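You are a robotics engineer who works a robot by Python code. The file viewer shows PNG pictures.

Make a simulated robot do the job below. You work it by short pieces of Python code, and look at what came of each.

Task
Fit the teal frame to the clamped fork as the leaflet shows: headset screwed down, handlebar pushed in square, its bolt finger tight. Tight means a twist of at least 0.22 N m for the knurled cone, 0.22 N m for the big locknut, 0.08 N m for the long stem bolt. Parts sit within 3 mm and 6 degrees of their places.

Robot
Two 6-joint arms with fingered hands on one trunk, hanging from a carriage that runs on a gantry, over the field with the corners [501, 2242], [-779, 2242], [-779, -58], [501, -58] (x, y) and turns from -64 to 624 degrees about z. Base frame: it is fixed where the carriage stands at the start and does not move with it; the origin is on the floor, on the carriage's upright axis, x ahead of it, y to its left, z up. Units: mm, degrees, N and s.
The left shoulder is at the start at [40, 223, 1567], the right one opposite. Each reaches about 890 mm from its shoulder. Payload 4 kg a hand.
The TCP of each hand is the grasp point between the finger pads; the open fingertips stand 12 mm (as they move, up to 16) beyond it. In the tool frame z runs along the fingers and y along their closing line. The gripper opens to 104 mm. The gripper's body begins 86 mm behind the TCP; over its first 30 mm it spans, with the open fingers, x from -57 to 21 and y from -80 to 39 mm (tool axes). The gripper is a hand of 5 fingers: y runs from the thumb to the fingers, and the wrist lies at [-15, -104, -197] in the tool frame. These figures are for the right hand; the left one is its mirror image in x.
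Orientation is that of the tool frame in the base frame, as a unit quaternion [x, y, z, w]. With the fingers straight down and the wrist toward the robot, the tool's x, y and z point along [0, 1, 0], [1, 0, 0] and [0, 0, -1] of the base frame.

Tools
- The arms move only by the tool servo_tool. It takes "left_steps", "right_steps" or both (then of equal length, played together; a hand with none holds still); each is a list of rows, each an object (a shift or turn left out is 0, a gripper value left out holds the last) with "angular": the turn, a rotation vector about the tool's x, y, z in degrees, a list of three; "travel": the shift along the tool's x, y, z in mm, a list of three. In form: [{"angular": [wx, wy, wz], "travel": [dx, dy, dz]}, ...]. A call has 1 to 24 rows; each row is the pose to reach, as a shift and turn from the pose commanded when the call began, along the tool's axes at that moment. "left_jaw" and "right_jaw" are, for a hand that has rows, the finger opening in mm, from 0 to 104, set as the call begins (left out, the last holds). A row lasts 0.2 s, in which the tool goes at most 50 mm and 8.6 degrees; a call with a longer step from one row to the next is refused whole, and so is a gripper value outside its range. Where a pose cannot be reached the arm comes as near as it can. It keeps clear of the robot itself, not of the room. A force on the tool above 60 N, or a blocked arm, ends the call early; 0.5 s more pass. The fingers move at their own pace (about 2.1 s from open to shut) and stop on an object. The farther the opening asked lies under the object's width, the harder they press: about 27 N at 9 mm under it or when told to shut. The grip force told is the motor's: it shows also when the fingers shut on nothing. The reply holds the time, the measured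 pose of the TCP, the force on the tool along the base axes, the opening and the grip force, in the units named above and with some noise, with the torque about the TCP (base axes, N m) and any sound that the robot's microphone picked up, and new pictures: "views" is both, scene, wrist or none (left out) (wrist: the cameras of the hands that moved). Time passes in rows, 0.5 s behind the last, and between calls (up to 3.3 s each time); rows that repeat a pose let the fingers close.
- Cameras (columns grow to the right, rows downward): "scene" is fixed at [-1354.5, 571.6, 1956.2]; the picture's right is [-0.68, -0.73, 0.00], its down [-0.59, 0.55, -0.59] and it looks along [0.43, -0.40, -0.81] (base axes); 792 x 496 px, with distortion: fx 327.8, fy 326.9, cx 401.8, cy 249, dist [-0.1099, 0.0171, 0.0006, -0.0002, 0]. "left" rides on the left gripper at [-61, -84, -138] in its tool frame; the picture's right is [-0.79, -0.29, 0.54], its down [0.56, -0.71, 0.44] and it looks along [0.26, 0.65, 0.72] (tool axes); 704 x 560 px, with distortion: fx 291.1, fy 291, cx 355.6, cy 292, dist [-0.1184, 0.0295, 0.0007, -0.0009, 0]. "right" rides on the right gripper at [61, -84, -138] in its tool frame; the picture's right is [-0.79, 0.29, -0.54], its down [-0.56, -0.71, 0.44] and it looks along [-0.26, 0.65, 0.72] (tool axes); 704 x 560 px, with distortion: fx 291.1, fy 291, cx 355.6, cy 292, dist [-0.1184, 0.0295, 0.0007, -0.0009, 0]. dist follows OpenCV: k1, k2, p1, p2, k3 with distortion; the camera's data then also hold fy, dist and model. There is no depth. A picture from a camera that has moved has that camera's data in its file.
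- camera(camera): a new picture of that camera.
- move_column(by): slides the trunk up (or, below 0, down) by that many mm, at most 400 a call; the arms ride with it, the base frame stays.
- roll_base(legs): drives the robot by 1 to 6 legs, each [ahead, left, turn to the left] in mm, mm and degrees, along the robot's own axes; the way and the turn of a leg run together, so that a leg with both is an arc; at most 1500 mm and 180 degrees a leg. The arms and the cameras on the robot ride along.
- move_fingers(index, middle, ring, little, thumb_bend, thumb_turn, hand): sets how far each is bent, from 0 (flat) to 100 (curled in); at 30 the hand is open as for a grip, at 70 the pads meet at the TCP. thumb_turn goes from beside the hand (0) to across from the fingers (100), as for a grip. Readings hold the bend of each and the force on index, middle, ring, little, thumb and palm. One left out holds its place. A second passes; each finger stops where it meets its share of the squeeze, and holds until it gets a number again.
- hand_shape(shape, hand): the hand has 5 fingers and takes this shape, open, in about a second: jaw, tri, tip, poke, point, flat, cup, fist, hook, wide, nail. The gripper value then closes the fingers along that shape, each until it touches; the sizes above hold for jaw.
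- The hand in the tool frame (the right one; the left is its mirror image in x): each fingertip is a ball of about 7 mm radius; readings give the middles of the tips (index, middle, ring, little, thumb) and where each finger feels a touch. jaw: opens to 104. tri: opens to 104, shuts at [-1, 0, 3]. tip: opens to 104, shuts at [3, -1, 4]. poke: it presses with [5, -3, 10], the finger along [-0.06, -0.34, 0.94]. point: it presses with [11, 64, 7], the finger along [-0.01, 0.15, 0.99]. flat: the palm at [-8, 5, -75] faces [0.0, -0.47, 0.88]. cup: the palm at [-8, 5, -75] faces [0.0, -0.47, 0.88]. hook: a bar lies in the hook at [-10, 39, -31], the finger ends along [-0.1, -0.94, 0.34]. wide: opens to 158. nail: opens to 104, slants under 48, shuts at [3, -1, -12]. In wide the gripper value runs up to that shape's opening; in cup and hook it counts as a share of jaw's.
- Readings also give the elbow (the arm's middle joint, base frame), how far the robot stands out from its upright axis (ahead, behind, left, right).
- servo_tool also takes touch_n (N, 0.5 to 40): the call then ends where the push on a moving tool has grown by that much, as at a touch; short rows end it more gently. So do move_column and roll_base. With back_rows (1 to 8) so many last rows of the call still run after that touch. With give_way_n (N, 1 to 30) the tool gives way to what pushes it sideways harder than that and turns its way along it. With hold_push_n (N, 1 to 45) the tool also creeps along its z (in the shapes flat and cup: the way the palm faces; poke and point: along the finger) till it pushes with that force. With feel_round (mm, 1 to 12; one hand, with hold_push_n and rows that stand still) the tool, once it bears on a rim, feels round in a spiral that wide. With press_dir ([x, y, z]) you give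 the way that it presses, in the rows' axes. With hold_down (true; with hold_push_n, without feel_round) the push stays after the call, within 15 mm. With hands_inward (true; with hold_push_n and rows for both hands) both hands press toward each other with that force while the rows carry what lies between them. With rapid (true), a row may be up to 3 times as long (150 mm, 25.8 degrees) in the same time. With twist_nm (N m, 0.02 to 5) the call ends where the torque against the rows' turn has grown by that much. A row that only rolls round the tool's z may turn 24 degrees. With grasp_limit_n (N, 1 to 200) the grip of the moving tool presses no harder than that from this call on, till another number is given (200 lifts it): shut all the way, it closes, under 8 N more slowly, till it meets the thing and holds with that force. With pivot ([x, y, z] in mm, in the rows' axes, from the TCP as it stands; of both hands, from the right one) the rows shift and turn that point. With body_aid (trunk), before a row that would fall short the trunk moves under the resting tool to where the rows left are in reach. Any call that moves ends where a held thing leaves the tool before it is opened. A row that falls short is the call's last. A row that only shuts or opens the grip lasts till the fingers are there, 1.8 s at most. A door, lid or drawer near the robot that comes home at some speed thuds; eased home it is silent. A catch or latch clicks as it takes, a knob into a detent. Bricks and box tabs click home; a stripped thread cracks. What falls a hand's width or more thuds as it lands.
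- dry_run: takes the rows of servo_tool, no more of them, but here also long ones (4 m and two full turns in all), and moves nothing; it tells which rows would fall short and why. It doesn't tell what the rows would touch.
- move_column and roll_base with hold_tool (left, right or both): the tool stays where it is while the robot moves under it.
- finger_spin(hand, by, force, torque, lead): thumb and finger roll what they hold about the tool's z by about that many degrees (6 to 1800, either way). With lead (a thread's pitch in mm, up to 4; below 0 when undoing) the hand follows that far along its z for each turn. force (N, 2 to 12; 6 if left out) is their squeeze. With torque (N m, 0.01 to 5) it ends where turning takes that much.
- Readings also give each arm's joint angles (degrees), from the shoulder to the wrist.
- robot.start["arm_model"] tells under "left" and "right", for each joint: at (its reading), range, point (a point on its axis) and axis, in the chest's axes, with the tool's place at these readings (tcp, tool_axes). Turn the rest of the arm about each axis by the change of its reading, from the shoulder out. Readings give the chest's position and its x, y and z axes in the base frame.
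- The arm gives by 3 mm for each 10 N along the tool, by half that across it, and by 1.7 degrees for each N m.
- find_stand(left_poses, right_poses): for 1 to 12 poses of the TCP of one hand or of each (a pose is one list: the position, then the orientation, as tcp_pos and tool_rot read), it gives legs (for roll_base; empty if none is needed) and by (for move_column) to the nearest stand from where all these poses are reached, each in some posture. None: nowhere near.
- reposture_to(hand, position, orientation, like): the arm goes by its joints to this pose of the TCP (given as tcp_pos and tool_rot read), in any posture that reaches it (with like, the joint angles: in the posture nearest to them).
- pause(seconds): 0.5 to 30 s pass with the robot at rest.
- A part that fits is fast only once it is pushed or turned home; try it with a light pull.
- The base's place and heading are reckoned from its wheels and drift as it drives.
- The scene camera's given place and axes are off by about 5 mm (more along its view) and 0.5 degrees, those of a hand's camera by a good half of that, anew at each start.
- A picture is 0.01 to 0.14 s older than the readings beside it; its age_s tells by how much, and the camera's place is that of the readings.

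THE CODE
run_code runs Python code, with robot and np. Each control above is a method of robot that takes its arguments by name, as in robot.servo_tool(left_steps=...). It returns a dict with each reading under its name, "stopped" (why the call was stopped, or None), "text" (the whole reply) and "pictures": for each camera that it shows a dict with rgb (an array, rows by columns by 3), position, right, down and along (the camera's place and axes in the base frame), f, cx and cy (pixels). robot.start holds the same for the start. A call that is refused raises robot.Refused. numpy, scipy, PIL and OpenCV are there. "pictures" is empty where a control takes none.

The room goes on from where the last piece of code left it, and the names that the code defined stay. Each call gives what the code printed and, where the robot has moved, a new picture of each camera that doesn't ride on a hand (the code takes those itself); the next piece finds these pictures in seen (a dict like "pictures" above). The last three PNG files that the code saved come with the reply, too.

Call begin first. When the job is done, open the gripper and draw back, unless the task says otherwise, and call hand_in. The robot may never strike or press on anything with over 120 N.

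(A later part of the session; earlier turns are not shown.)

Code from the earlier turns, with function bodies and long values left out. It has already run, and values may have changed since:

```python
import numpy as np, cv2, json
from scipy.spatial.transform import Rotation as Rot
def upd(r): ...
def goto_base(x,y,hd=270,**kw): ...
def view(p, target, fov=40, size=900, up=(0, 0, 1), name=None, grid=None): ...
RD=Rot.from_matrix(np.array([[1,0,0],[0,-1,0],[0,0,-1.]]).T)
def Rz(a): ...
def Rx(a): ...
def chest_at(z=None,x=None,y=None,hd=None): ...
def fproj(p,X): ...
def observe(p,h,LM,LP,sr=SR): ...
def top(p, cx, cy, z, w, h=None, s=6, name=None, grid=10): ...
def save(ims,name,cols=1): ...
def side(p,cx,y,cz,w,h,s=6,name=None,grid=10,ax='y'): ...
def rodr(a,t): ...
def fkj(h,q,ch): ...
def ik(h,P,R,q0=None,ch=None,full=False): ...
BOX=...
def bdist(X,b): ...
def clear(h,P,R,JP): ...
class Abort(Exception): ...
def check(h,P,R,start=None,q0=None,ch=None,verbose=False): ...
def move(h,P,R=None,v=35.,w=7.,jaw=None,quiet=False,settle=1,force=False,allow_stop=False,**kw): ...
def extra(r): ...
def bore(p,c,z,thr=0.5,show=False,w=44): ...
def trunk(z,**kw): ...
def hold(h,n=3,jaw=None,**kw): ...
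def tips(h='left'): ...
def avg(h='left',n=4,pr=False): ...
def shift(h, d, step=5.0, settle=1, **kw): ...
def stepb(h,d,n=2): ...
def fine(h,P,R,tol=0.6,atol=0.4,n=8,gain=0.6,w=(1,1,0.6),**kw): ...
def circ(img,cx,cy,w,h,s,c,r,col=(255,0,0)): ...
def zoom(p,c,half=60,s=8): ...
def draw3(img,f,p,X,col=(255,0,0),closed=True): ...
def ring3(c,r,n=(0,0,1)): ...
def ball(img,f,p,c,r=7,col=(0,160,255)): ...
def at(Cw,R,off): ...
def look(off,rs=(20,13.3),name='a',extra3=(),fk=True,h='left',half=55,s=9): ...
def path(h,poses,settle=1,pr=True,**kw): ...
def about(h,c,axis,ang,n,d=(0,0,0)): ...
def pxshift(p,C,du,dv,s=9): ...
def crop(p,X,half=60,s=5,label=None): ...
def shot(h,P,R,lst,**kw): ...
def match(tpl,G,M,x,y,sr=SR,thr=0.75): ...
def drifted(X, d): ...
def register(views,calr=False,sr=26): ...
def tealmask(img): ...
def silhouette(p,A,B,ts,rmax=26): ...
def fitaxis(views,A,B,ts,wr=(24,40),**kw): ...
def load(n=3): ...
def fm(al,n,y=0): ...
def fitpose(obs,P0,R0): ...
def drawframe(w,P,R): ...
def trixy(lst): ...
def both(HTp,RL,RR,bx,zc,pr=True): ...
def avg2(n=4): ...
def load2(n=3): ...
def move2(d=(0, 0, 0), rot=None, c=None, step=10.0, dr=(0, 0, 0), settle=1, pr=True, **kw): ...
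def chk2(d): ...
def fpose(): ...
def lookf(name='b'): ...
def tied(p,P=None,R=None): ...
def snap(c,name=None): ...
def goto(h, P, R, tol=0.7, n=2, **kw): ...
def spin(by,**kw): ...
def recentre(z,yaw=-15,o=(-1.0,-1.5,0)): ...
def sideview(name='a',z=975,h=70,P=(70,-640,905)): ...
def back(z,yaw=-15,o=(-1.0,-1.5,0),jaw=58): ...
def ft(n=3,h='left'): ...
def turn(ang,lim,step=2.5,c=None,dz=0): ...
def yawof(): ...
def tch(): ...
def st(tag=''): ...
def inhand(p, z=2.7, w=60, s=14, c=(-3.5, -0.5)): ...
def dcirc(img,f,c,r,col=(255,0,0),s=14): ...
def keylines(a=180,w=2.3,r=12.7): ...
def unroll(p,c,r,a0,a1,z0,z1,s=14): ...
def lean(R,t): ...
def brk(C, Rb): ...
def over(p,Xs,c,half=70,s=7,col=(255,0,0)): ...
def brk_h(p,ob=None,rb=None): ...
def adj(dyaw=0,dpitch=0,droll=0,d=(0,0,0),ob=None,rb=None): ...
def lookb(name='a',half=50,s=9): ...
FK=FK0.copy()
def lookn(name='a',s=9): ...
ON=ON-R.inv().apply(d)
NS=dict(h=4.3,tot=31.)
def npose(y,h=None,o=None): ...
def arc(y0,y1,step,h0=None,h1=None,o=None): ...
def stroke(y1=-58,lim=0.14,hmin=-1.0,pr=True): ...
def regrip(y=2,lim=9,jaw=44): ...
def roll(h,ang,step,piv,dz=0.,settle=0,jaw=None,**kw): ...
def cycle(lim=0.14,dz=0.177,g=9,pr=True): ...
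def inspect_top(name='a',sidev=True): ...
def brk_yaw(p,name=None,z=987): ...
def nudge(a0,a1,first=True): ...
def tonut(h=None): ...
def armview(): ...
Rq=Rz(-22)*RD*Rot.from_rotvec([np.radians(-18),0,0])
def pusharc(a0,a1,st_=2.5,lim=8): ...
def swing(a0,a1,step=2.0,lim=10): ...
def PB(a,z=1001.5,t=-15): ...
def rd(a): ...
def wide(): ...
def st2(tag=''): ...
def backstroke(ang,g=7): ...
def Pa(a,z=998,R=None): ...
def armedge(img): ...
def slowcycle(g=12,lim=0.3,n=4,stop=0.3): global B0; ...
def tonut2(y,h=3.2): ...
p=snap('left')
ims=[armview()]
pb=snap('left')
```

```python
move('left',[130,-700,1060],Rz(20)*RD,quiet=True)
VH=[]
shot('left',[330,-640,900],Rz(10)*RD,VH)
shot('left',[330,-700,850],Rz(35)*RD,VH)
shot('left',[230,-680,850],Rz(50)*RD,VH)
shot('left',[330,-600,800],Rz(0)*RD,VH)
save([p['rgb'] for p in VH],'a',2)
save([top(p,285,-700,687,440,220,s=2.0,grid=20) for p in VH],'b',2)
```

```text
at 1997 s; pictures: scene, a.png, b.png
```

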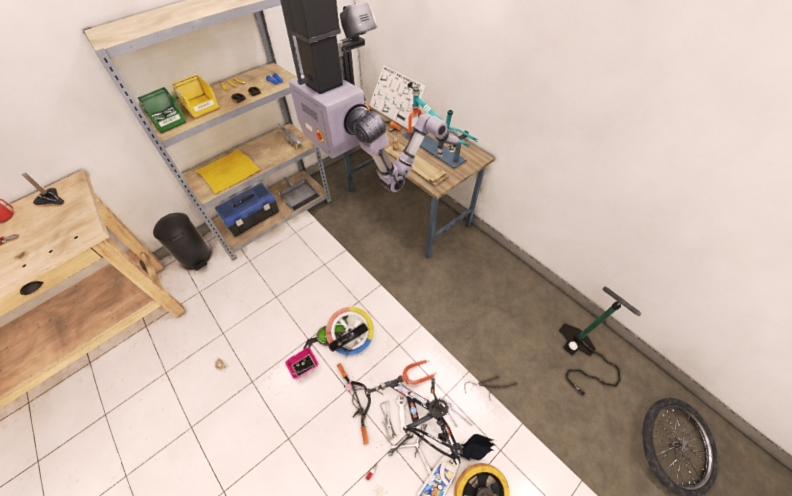

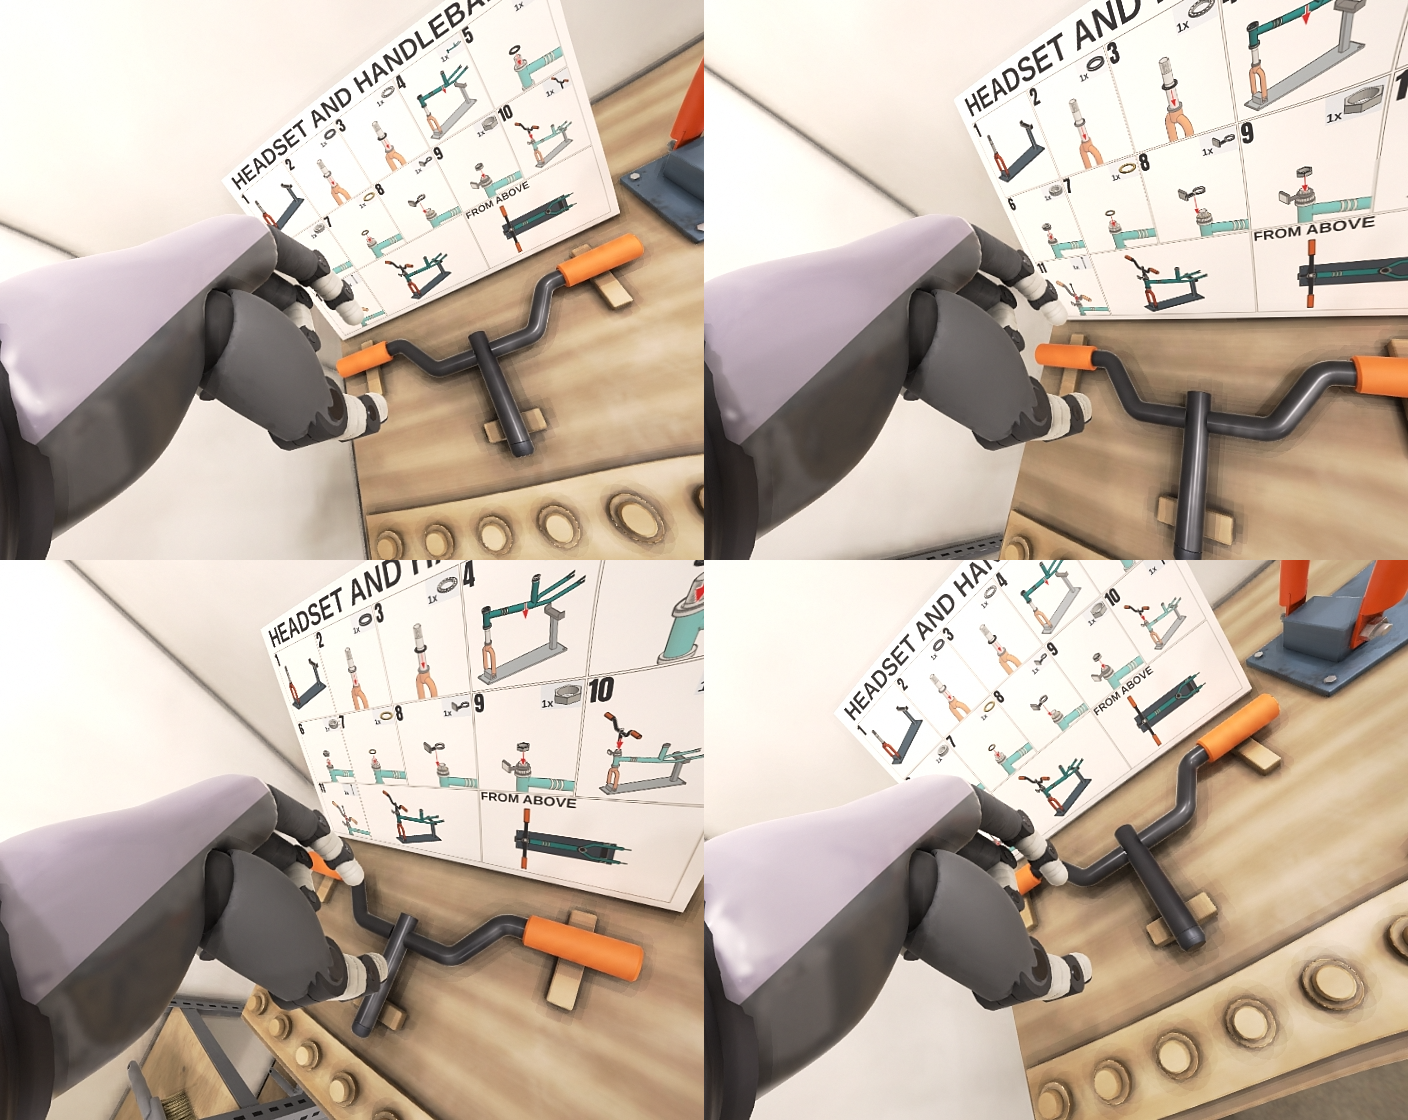

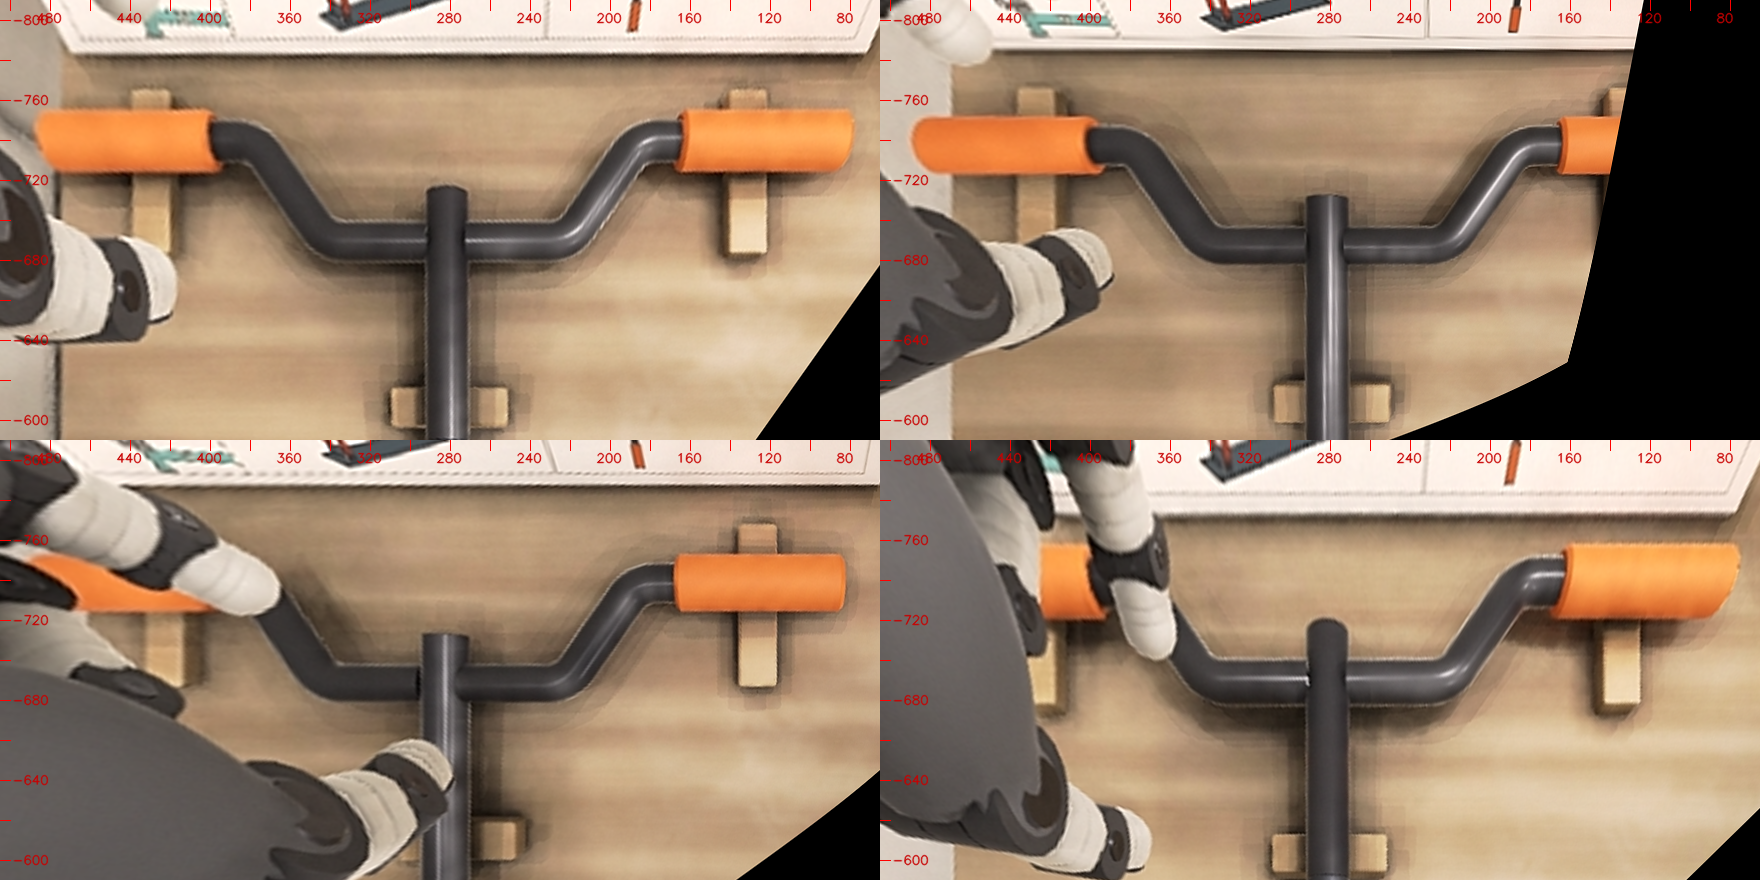

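```python
def leafview(p,x0,x1,t0,t1,s=4):
    # leaflet plane: from (y-797,z662) to (y-950,z930)
    d=np.array([0,-153,268.]); d/=np.linalg.norm(d)
    X,T=np.meshgrid(x1-np.arange(int((x1-x0)*s))/s,t1-np.arange(int((t1-t0)*s))/s)
    W=np.stack([X,-797+T*d[1],662+T*d[2]],-1); uv=fproj(p,W.reshape(-1,3)).reshape(X.shape+(2,)).astype('f4')
    return cv2.remap(p['rgb'],uv[...,0],uv[...,1],cv2.INTER_CUBIC)
VL=[]
shot('left',[400,-760,780],Rz(20)*RD*Rot.from_rotvec([-0.3,0,0]),VL)
shot('left',[220,-760,800],Rz(20)*RD*Rot.from_rotvec([-0.3,0,0]),VL)
print(len(VL))
save([leafview(VL[0],240,500,0,110,6),leafview(VL[-1],50,310,60,170,6)],'a')
save([view(VH[1],[282,-650,688],fov=36,size=800)['rgb'],view(VH[3],[282,-650,688],fov=36,size=800)['rgb']],'b',2)
```

```text
skip [400, -760, 780] 37.4 27 (np.float64(137.1840631755258), 'shelf')
1
at 1999 s; pictures: scene, a.png, b.png
```

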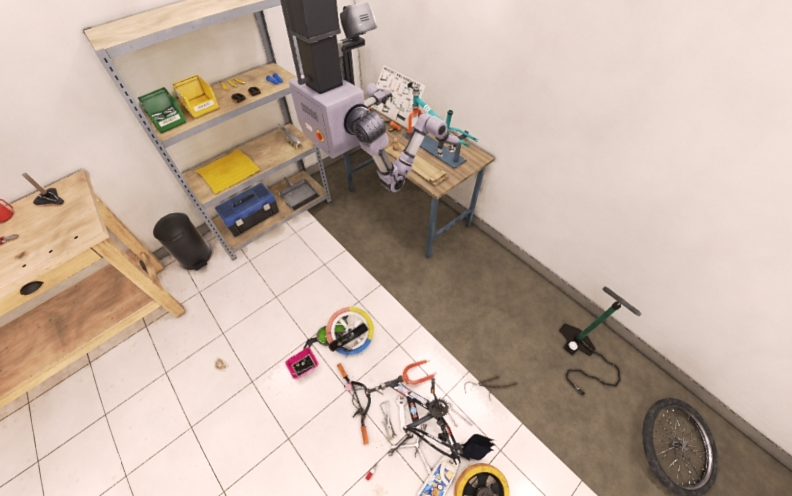

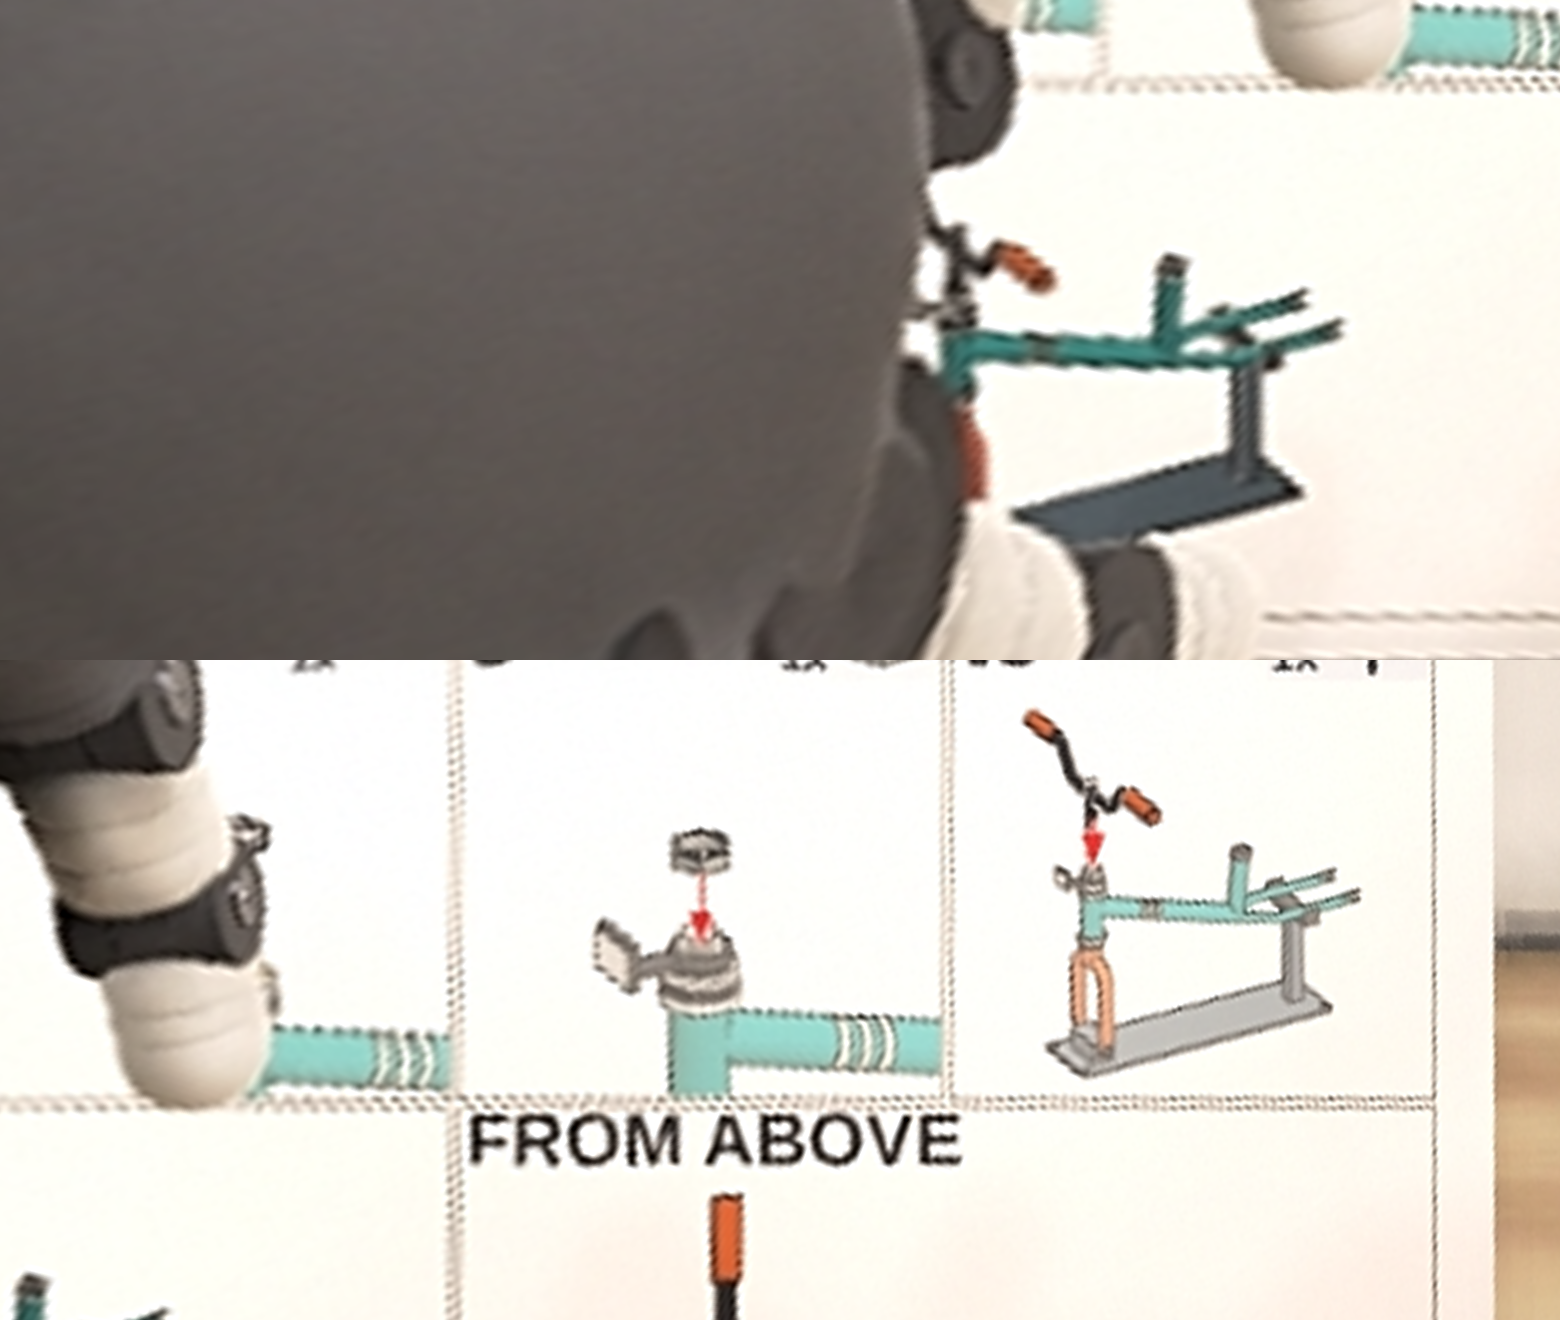

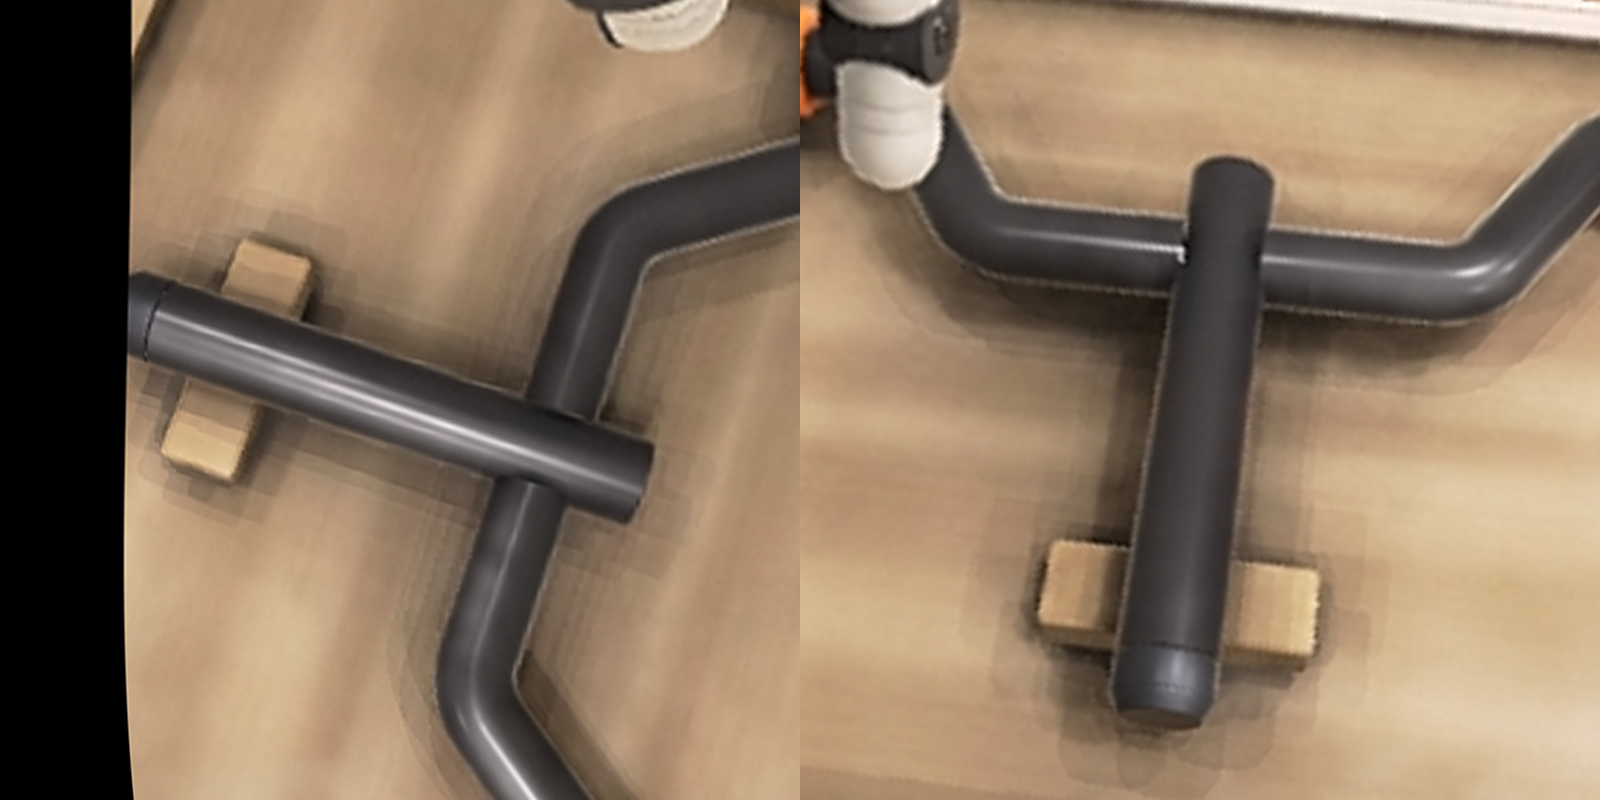

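```python
ims=[]
for z in (686,690):
    for p in (VH[0],VH[1],VH[3]):
        ims.append(top(p,282,-650,z,100,160,s=5,grid=10))
save(ims,'a',3)
p=snap('left'); 
save([view(VH[0],[0,-1000,700],fov=70,size=900)['rgb'],view(p,[0,-1000,700],fov=70,size=900)['rgb']],'b',2)
```

```text
at 1999 s; pictures: a.png, b.png
```

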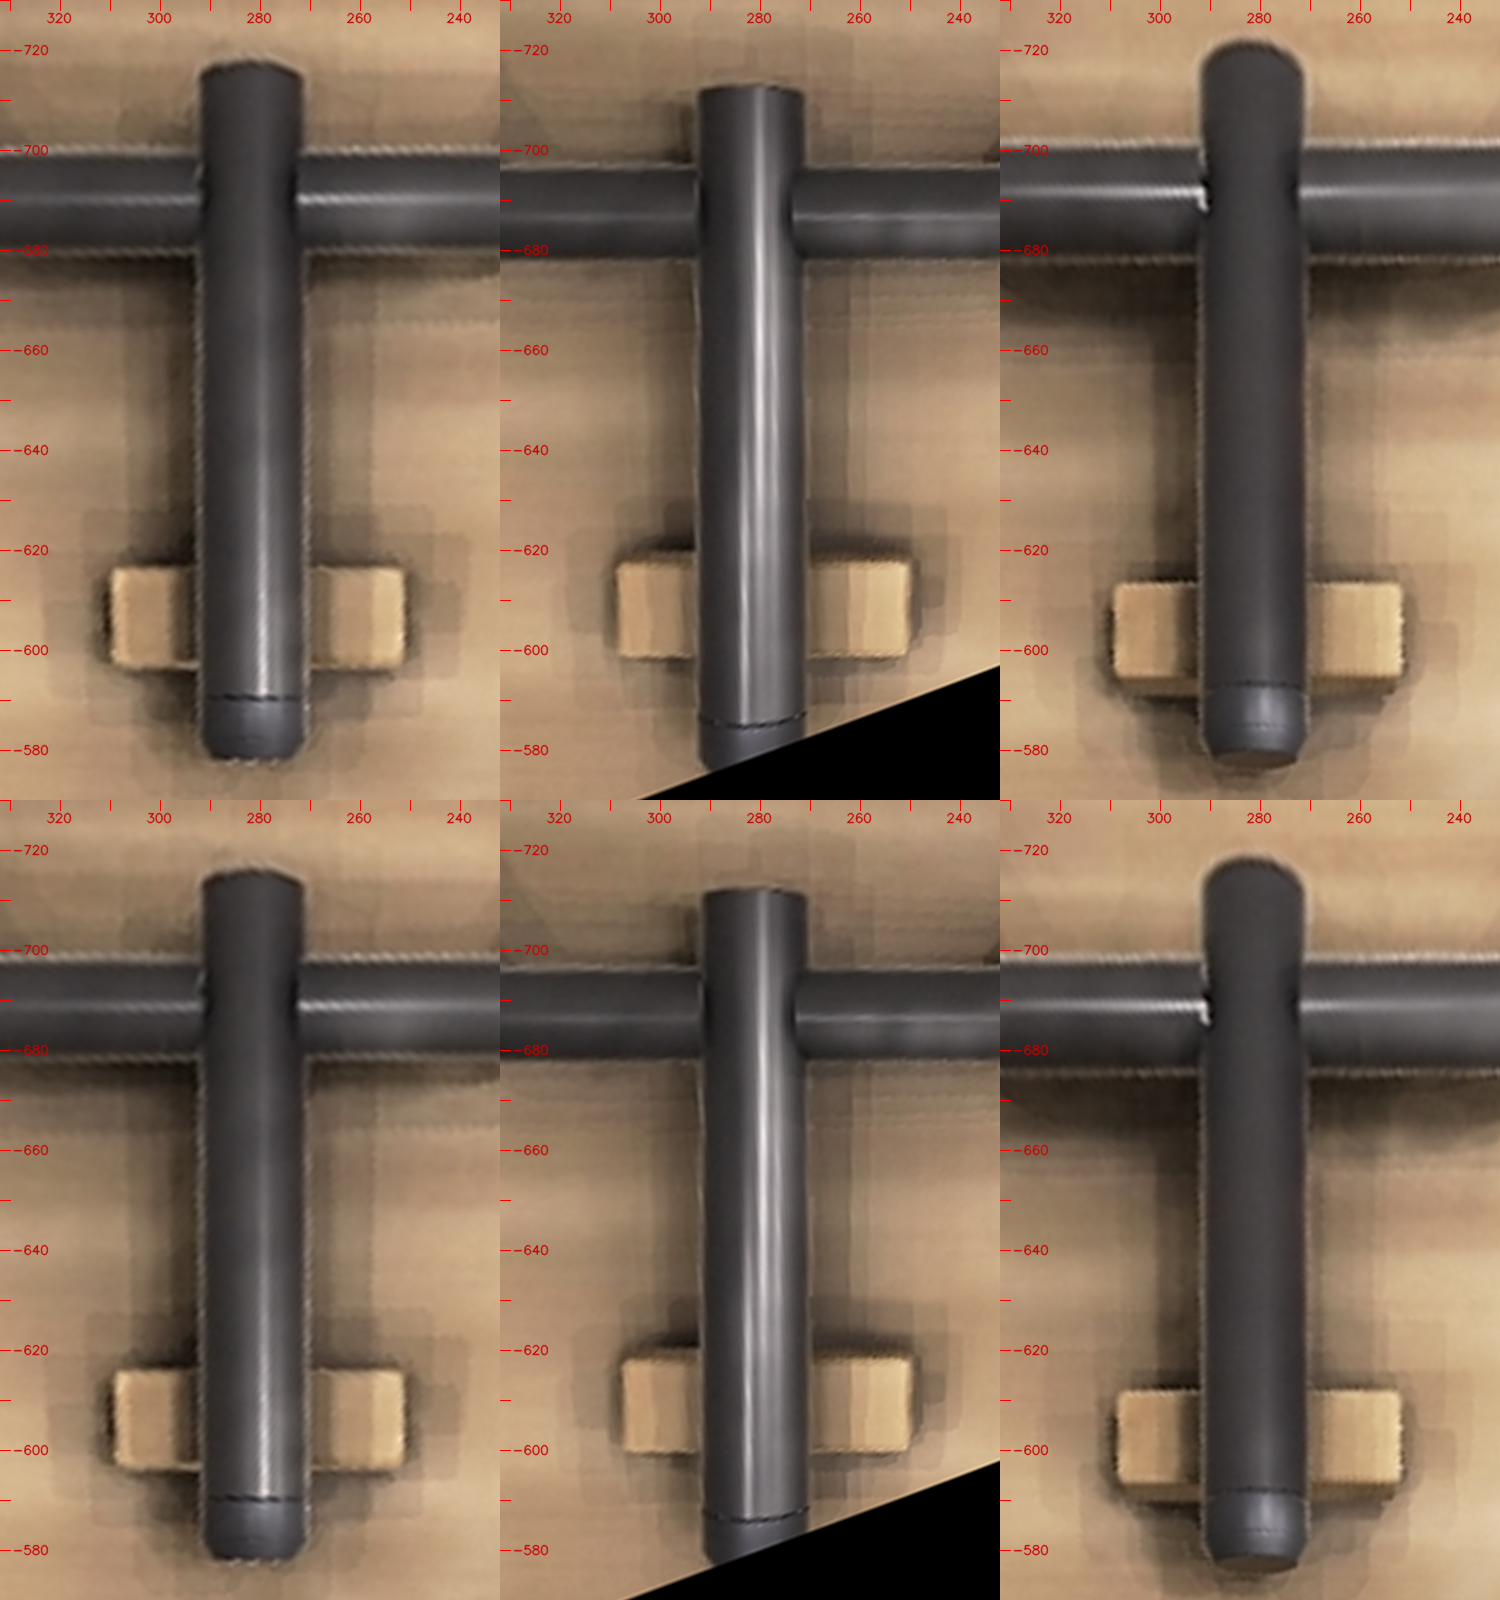

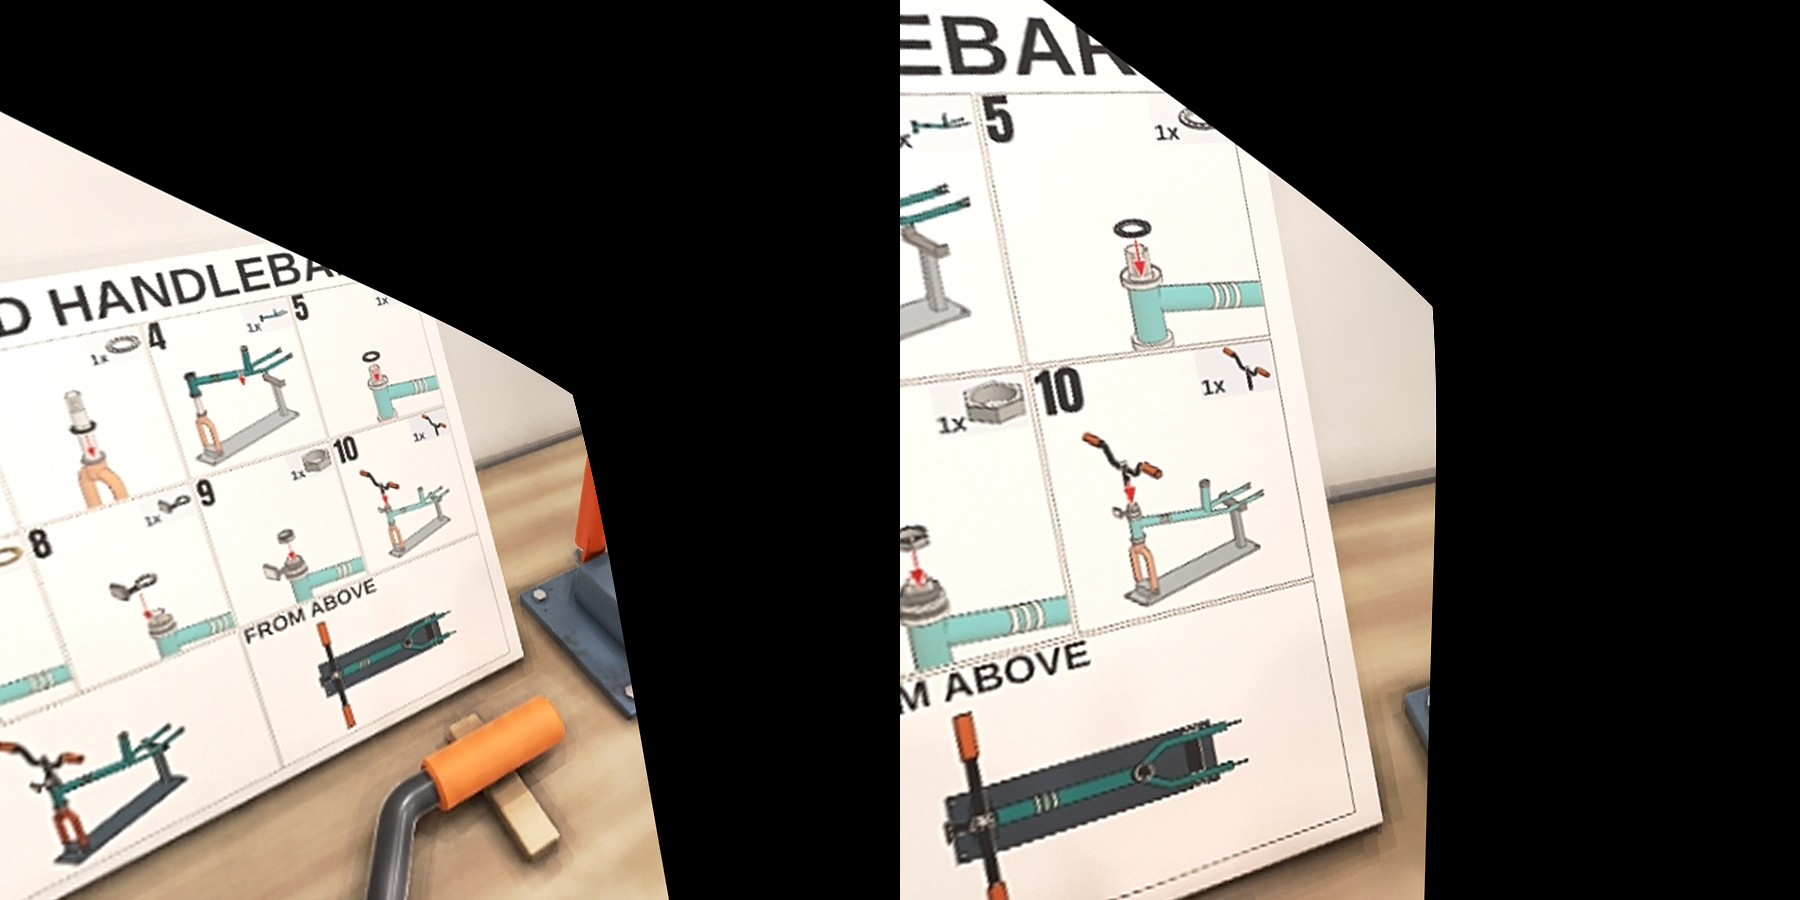

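```python
ps=snap('scene')
print(ps.keys())
ps2=dict(ps); ps2.setdefault('fy',326.9); ps2.setdefault('dist',[-0.1099,0.0171,0.0006,-0.0002,0])
for k in ('position','right','down','along'): ps2[k]=np.array(ps2[k],float)
i1=top(ps2,-1000,-1000,0,800,400,s=1.5,grid=50)
i2=top(ps2,-300,-900,661,800,400,s=1.5,grid=50)
save([i1,i2],'a')
```

```text
dict_keys(['position', 'right', 'down', 'along', 'f', 'cx', 'cy', 'fy', 'dist', 'model', 'age_s', 'rgb'])
at 1999 s; pictures: a.png
```

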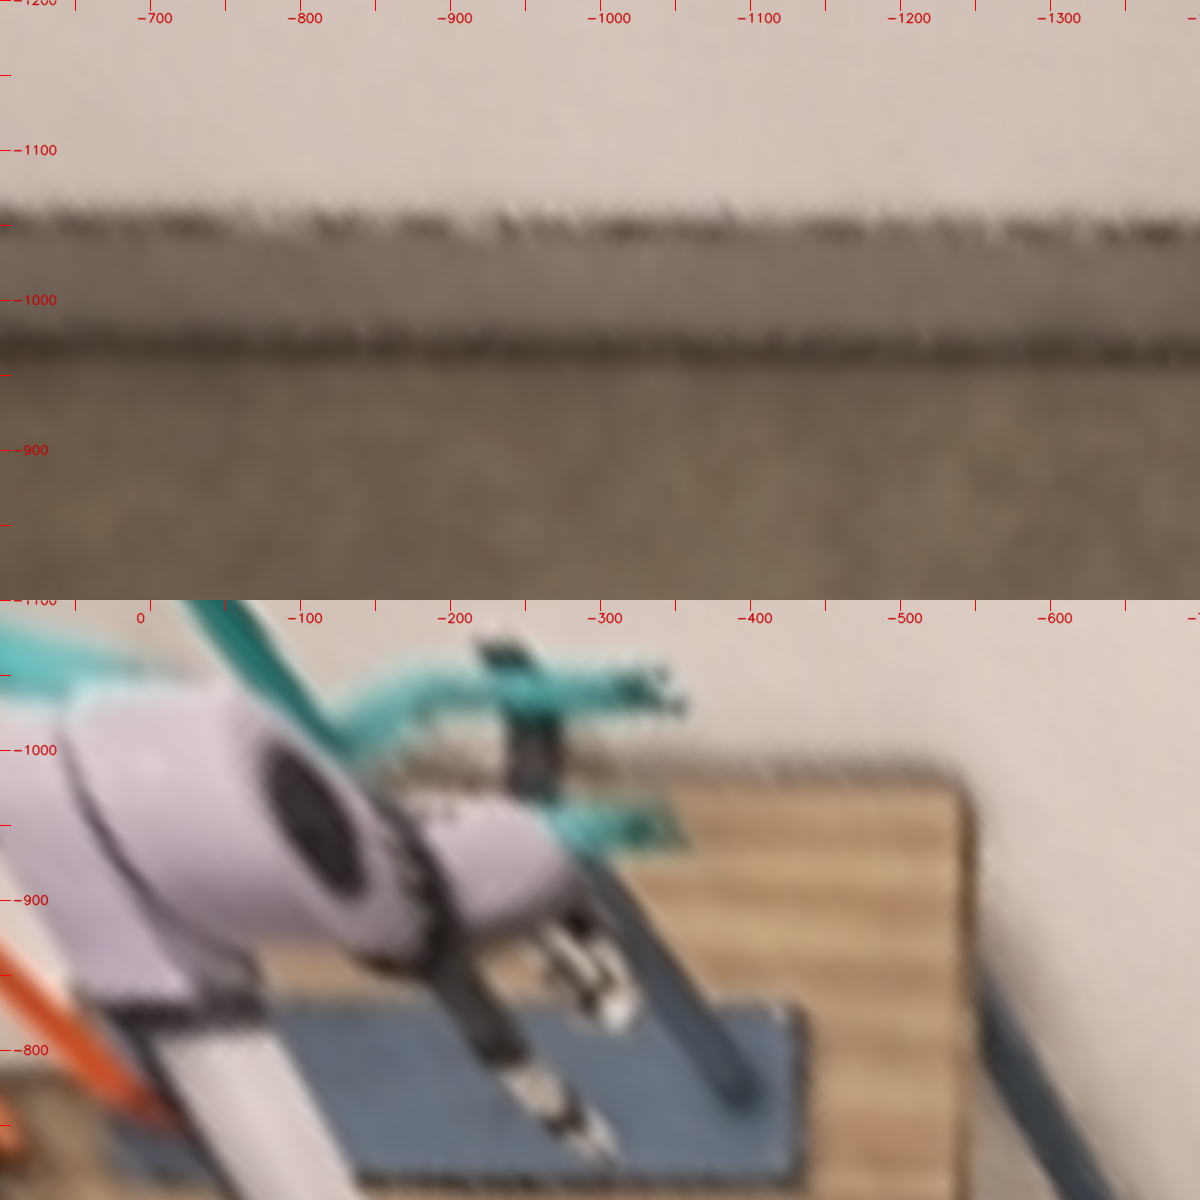

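```python
HX=np.array([281.3,-687.5,689.5])
RH0=Rot.from_matrix(np.column_stack([[0,0,1],[-1,0,0],[0,-1,0]]))
def toolH(t):
    c=np.array([0,-1,1])/2**.5; t=np.radians(t); a=np.cos(t)*np.array([-1,0,0])+np.sin(t)*np.array([0,-1,-1])/2**.5
    x0=np.cross(c,a); k=0.142; m=np.sqrt(1-k*k)
    return Rot.from_matrix(np.column_stack([m*x0-k*c,k*x0+m*c,a]))
OM=np.array([-3.6,-1.5,3.5])
def hp(C,RH,t=20,deep=1.5):
    R=RH*toolH(t); return np.array(C)+RH.apply([-deep,0.5,-0.5])-R.apply(OM),R
for t in (10,20):
  for bx,zc in ((-237,1231),(-160,1231),(-160,1130),(-100,1180)):
    ch=chest_at(zc,bx,-56,-90); out=[]
    for nm,C,RH in (('pick',HX,RH0),('up',[200,-660,1000],Rx(-90)*RH0),('hi',FK+[0,0,135],Rz(20)),('hi0',FK+[0,0,100],Rz(0)),('in',FK+[0,0,46],Rz(0))):
        P,R=hp(C,RH,t); q,e,JP=ik('left',P,R,None,ch,True); cl=clear('left',P,R,JP)
        print(t,bx,zc,nm,q.round(0),round(e,1),round(cl[0]),cl[1])
print(robot.start['arm_model']['left'])
```

```text
10 -237 1231 pick [ 54.  13.   0.   3. -43. -35.  72.] 11.3 103 bolt
10 -237 1231 up [  5.  21.   0.  86. -93. -38. 164.] 0.0 111 bolt
10 -237 1231 hi [ 37.  18.   0.  85.  87. -36.   0.] 0.0 86 brk
10 -237 1231 hi0 [ 54.  21.   0.  49. 113. -65. -27.] 0.0 61 brk
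10 -237 1231 in [ 58.  19.   0.  29. 116. -71. -41.] 0.0 50 brk
10 -160 1231 pick [ 46.   7.   0.  17. -40. -50.  69.] 0.0 99 bolt
10 -160 1231 up [   5.    9.    0.   89. -100.  -38.  158.] 0.0 111 bolt
10 -160 1231 hi [ 36.   7.   0.  89.  71. -36.   5.] 0.0 86 brk
10 -160 1231 hi0 [ 48.  13.   0.  61. 105. -57. -21.] 0.0 61 brk
10 -160 1231 in [ 49.  13.   0.  50. 111. -60. -33.] 0.0 50 brk
10 -160 1130 pick [ 38.   7.   0.  51. -30. -72.  51.] 0.0 47 bolt
10 -160 1130 up [ 11.   7.   0. 102. -79. -37. 128.] 0.0 99 bolt
10 -160 1130 hi [ 45.   5.   0.  93.  56. -42.  22.] 0.0 86 brk
10 -160 1130 hi0 [ 53.  13.   0.  71.  95. -55.  -4.] 0.0 61 brk
10 -160 1130 in [ 50.  13.   0.  67. 100. -56. -13.] 0.0 50 brk
10 -100 1180 pick [ 37.   1.   0.  44. -38. -67.  60.] 0.0 76 bolt
10 -100 1180 up [  7.  -2.   0.  96. -99. -35. 142.] 0.0 110 bolt
10 -100 1180 hi [ 40.  -4.   0.  92.  53. -39.  15.] 0.0 86 brk
10 -100 1180 hi0 [ 49.   6.   0.  71.  92. -53.  -9.] 0.0 61 brk
10 -100 1180 in [ 47.   7.   0.  65.  98. -53. -20.] 0.0 50 brk
20 -237 1231 pick [ 62.  12.   0.   3. -59. -39.  82.] 187.0 76 brk
20 -237 1231 up [  7.  16.   0.  89. -82. -42. 142.] 0.0 127 bolt
20 -237 1231 hi [ 36.  14.   0.  92.  62. -37.  14.] 0.0 105 brk
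20 -237 1231 hi0 [ 46.  21.   0.  67. 101. -55. -17.] 0.0 74 brk
20 -237 1231 in [ 45.  20.   0.  59. 106. -57. -28.] 0.0 55 brk
20 -160 1231 pick [ 58.   6.   0.   3. -57. -47.  82.] 116.0 85 brk
20 -160 1231 up [  7.   3.   0.  91. -92. -42. 138.] 0.0 124 bolt
20 -160 1231 hi [ 35.   2.   0.  94.  48. -38.  16.] 0.0 105 brk
20 -160 1231 hi0 [ 43.  12.   0.  75.  89. -51. -11.] 0.0 74 brk
20 -160 1231 in [ 42.  12.   0.  68.  96. -51. -22.] 0.0 55 brk
20 -160 1130 pick [ 44.   5.   0.  39. -40. -72.  52.] 0.0 32 bolt
20 -160 1130 up [ 14.   0.   0. 103. -75. -44. 111.] 0.0 100 bolt
20 -160 1130 hi [ 45.   1.   0.  97.  38. -47.  28.] 0.0 105 brk
20 -160 1130 hi0 [ 50.  11.   0.  81.  78. -53.   5.] 0.0 74 brk
20 -160 1130 in [ 46.  12.   0.  79.  84. -52.  -3.] 0.0 55 brk
20 -100 1180 pick [ 45.  -0.   0.  28. -47. -68.  63.] 0.0 70 bolt
20 -100 1180 up [ 10.  -8.   0.  97. -94. -41. 126.] 0.0 113 bolt
20 -100 1180 hi [ 40.  -9.   0.  95.  34. -43.  21.] 0.0 105 brk
20 -100 1180 hi0 [ 45.   4.   0.  81.  74. -51.   0.] 0.0 74 brk
20 -100 1180 in [ 42.   4.   0.  77.  80. -49.  -9.] 0.0 55 brk
{'at': [21.29, 21.19, 0.0, 80.14, 22.55, -65.13, -3.91], 'range': [[-66.0, 170.0], [-23.0, 147.0], [0.0, 0.0], [2.0, 144.0], [-164.0, 164.0], [-115.0, 115.0], [-172.0, 172.0]], 'point': [[40.0, 152.4, 0.0], [40.0, 223.0, 0.0], [74.9, 260.3, -89.7], [184.7, 347.4, -288.0], [286.4, 364.3, -295.1], [488.0, 439.7, -253.8], [521.1, 439.7, -297.7]], 'axis': [[0.0, -1.0, 0.0], [0.9318, 0.0, 0.363], [0.0, 0.0, 0.0], [0.1312, -0.9324, -0.3368], [-0.976, -0.0619, -0.2089], [0.0545, -0.9977, 0.041], [-0.6018, -0.0001, 0.7986]], 'slides': [False, False, False, False, False, False, False], 'tcp': [592.4, 424.7, -451.0], 'tool_axes': [[-0.0001, 1.0, 0.0], [1.0, 0.0001, 0.0], [0.0, 0.0, -1.0]]}
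at 1999 s; pictures: none, as the robot has not moved
```

```python
from scipy.spatial.transform import Slerp
def hbpts(C,RH):
    K_=[(0,0,25),(0,0,-109.5)]; segs=[((0,0,25),(0,0,-109.5),10.5)]
    for s in (1,-1):
        segs+=[((0,0,0),(0,s*60,0),9.3),((0,s*60,0),(0,s*97,50),9.3),((0,s*97,50),(0,s*118,50),9.3),((0,s*118,50),(0,s*200,50),14)]
    out=[]
    for a,b_,r_ in segs:
        for u_ in np.linspace(0,1,6): out.append((np.array(C)+RH.apply(np.array(a)*(1-u_)+np.array(b_)*u_),r_))
    return out
def boxd(X,b_):
    return np.linalg.norm(np.maximum(0,np.maximum(np.array(b_[0])-X,X-np.array(b_[1]))))
def segd(X,a,b_):
    d=b_-a; t=np.clip((X-a)@d/max(d@d,1e-9),0,1); return np.linalg.norm(X-a-t*d)
TL=12
WAY=[(HX,RH0),(HX+[0,20,170],RH0),([170,-680,1140],Rz(20)),(FK+[0,0,135],Rz(20)),(FK+[0,0,95],Rz(20)),(FK+[0,0,95],Rz(0)),(FK+[0,0,46],Rz(0))]
def simway(ch):
    q=None
    for (C0,R0),(C1,R1) in zip(WAY[:-1],WAY[1:]):
        sl=Slerp([0,1],Rot.concatenate([R0,R1]))
        for u_ in (0.25,0.5,0.75,1):
            C=np.array(C0)*(1-u_)+np.array(C1)*u_; RH=sl(u_); P,R=hp(C,RH,TL)
            q,e,JP=ik('left',P,R,q,ch,True); cl=clear('left',P,R,JP)
            hb=hbpts(C,RH); db=min((boxd(X,b_)-r_,k) for X,r_ in hb for k,b_ in BOX.items() if k not in('fork','brk'))
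            JPa=np.array(JP); da=min(segd(X,JPa[i],JPa[i+1])-r_ for X,r_ in hb for i in range(1,6))
            print(C.round(0),q.round(0),round(e,1),round(cl[0]),cl[1],'| bar',round(db[0]),db[1],'arm',round(da))
simway(chest_at(1170,-140,-56,-90))
P,R=hp(FK+[0,0,125],Rz(20),TL); o=P+R.apply([-61,-84,-138])
for X in (FK+[0,0,15],FK):
    d=R.inv().apply(X-o); ax=np.array([[-0.79,-0.29,0.54],[0.56,-0.71,0.44],[0.26,0.65,0.72]])@d; print(o,355+291*ax[0]/ax[2],292+291*ax[1]/ax[2])
```

```text
[ 281. -682.  732.] [ 38.   5.   0.  53. -33. -74.  51.] 0.0 71 bolt | bar 56 table arm 148
[ 281. -678.  774.] [ 37.   5.   0.  61. -32. -81.  47.] 0.0 80 bolt | bar 98 table arm 148
[ 281. -672.  817.] [ 38.   5.   0.  68. -32. -87.  42.] 0.0 91 bolt | bar 134 leaf arm 148
[ 281. -668.  860.] [ 40.   6.   0.  73. -31. -93.  39.] 0.0 105 bolt | bar 138 leaf arm 148
[ 253. -671.  930.] [ 34.  14.   0.  99.  -5. -93.  39.] 0.0 156 bolt | bar 86 leaf arm 148
[ 226. -674. 1000.] [ 26.  29.   0. 113.  25. -77.  50.] 0.0 135 shelf | bar 50 leaf arm 148
[ 198. -677. 1070.] [ 20.  42.   0. 114.  49. -47.  52.] 0.0 73 shelf | bar 117 wall arm 148
[ 170. -680. 1140.] [ 24.  44.   0. 108.  91. -27.  22.] 0.0 62 shelf | bar 103 wall arm 148
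[ 123. -706. 1139.] [ 29.  31.   0. 106.  75. -34.  27.] 0.0 126 shelf | bar 77 wall arm 148
[  76. -732. 1138.] [ 33.  19.   0. 104.  66. -38.  25.] 0.0 178 brk | bar 52 wall arm 148
[  29. -757. 1137.] [ 37.  10.   0.  99.  59. -41.  22.] 0.0 131 brk | bar 26 wall arm 148
[ -18. -783. 1136.] [ 41.   2.   0.  93.  54. -40.  18.] 0.0 90 brk | bar 0 wall arm 148
[ -18. -783. 1126.] [ 40.   2.   0.  93.  55. -40.  17.] 0.0 84 brk | bar 0 wall arm 148
[ -18. -783. 1116.] [ 39.   2.   0.  93.  56. -39.  15.] 0.0 79 brk | bar 0 wall arm 148
[ -18. -783. 1106.] [ 38.   2.   0.  92.  58. -38.  14.] 0.0 74 brk | bar 0 wall arm 148
[ -18. -783. 1096.] [ 38.   2.   0.  92.  59. -38.  12.] 0.0 70 brk | bar 0 wall arm 148
[ -18. -783. 1096.] [ 40.   5.   0.  88.  69. -41.   7.] 0.0 66 brk | bar -5 wall arm 148
[ -18. -783. 1096.] [ 42.   8.   0.  84.  78. -44.   2.] 0.0 64 brk | bar -9 wall arm 148
[ -18. -783. 1096.] [ 45.   9.   0.  78.  87. -48.  -3.] 0.0 62 brk | bar -11 wall arm 148
[ -18. -783. 1096.] [ 49.  11.   0.  72.  93. -54.  -8.] 0.0 61 brk | bar -12 wall arm 148
[ -18. -783. 1083.] [ 48.  11.   0.  71.  95. -54. -10.] 0.0 57 brk | bar -12 wall arm 148
[ -18. -783. 1071.] [ 48.  11.   0.  69.  96. -54. -12.] 0.0 53 brk | bar -12 wall arm 148
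[ -18. -783. 1059.] [ 47.  11.   0.  68.  97. -54. -15.] 0.0 52 brk | bar -12 wall arm 148
[ -18. -783. 1046.] [ 47.  11.   0.  66.  99. -54. -17.] 0.0 51 brk | bar -12 wall arm 148
[  55.7 -627.6 1141.2] 292.94880582153445 540.0833033934261
[  55.7 -627.6 1141.2] 282.46812021198264 567.4244958783959
at 1999 s; pictures: none, as the robot has not moved
```

```python
WAY[2]=([110,-670,1150],Rz(20))
move('left',[190,-650,930],Rz(30)*RD,quiet=True)
goto_base(-140,-56,-90)
trunk(1170)
hold('left',4,jaw=56,grasp_limit_n=24)
Ph,Rh=hp(HX,RH0,TL)
move('left',Ph+[0,0,110],Rh,quiet=True,settle=2); pa=snap('left')
move('left',Ph+[0,0,45],Rh,quiet=True,v=15,settle=2); pb=snap('left')
def hbdraw(p,C,RH,name=None,half=130,s=3,ctr=(0,0,-30),col=(255,0,0)):
    img,f=zoom(p,fproj(p,np.array(C)+RH.apply(ctr))[0],half,s)
    n=RH.apply([0,0,1]); 
    for z_,r_ in ((25,10.4),(-98,10.4),(-109.5,7.5)): draw3(img,f,p,ring3(np.array(C)+n*z_,r_,n),col)
    o=np.array(p['position'])
    for a,b_,r_ in (((0,0,25),(0,0,-103),10.4),((0,-58,0),(0,58,0),9.3),((0,118,50),(0,200,50),14),((0,-118,50),(0,-200,50),14)):
        A=np.array(C)+RH.apply(a); B=np.array(C)+RH.apply(b_); u=np.cross(B-A,A-o); u/=np.linalg.norm(u)
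        for s_ in (1,-1):
            L=np.linspace(A,B,12)+s_*r_*u
            if ((L-o)@np.array(p['along'])/np.linalg.norm(L-o,axis=1)).min()>0.5: draw3(img,f,p,L,col,False)
    if name: save([img],name)
    return img
save([hbdraw(pa,HX,RH0,half=110,s=4),hbdraw(pb,HX,RH0,half=110,s=4)],'a',2)
print(RH0.inv().apply(tips('left')-HX).round(1))
```

```text
left at [ 187.1 -649.8  925.4] err 5.4mm 0.5deg F=[0.6, 0.7, 0.0] gap=44.5 stop=None []
base [-137.4, -57.2, -89.8] None [-138.6, -58.4, 1230.3]
chest [-138.3, -56.9, 1171.9] None []
[[ 40.7 -24.4  24.5]
 [ 94.2   2.1  -5.3]
 [105.6  -3.2 -19.6]
 [115.  -10.2 -33.1]
 [ 41.9  26.1 -24. ]]
at 2008 s; pictures: scene, a.png
```

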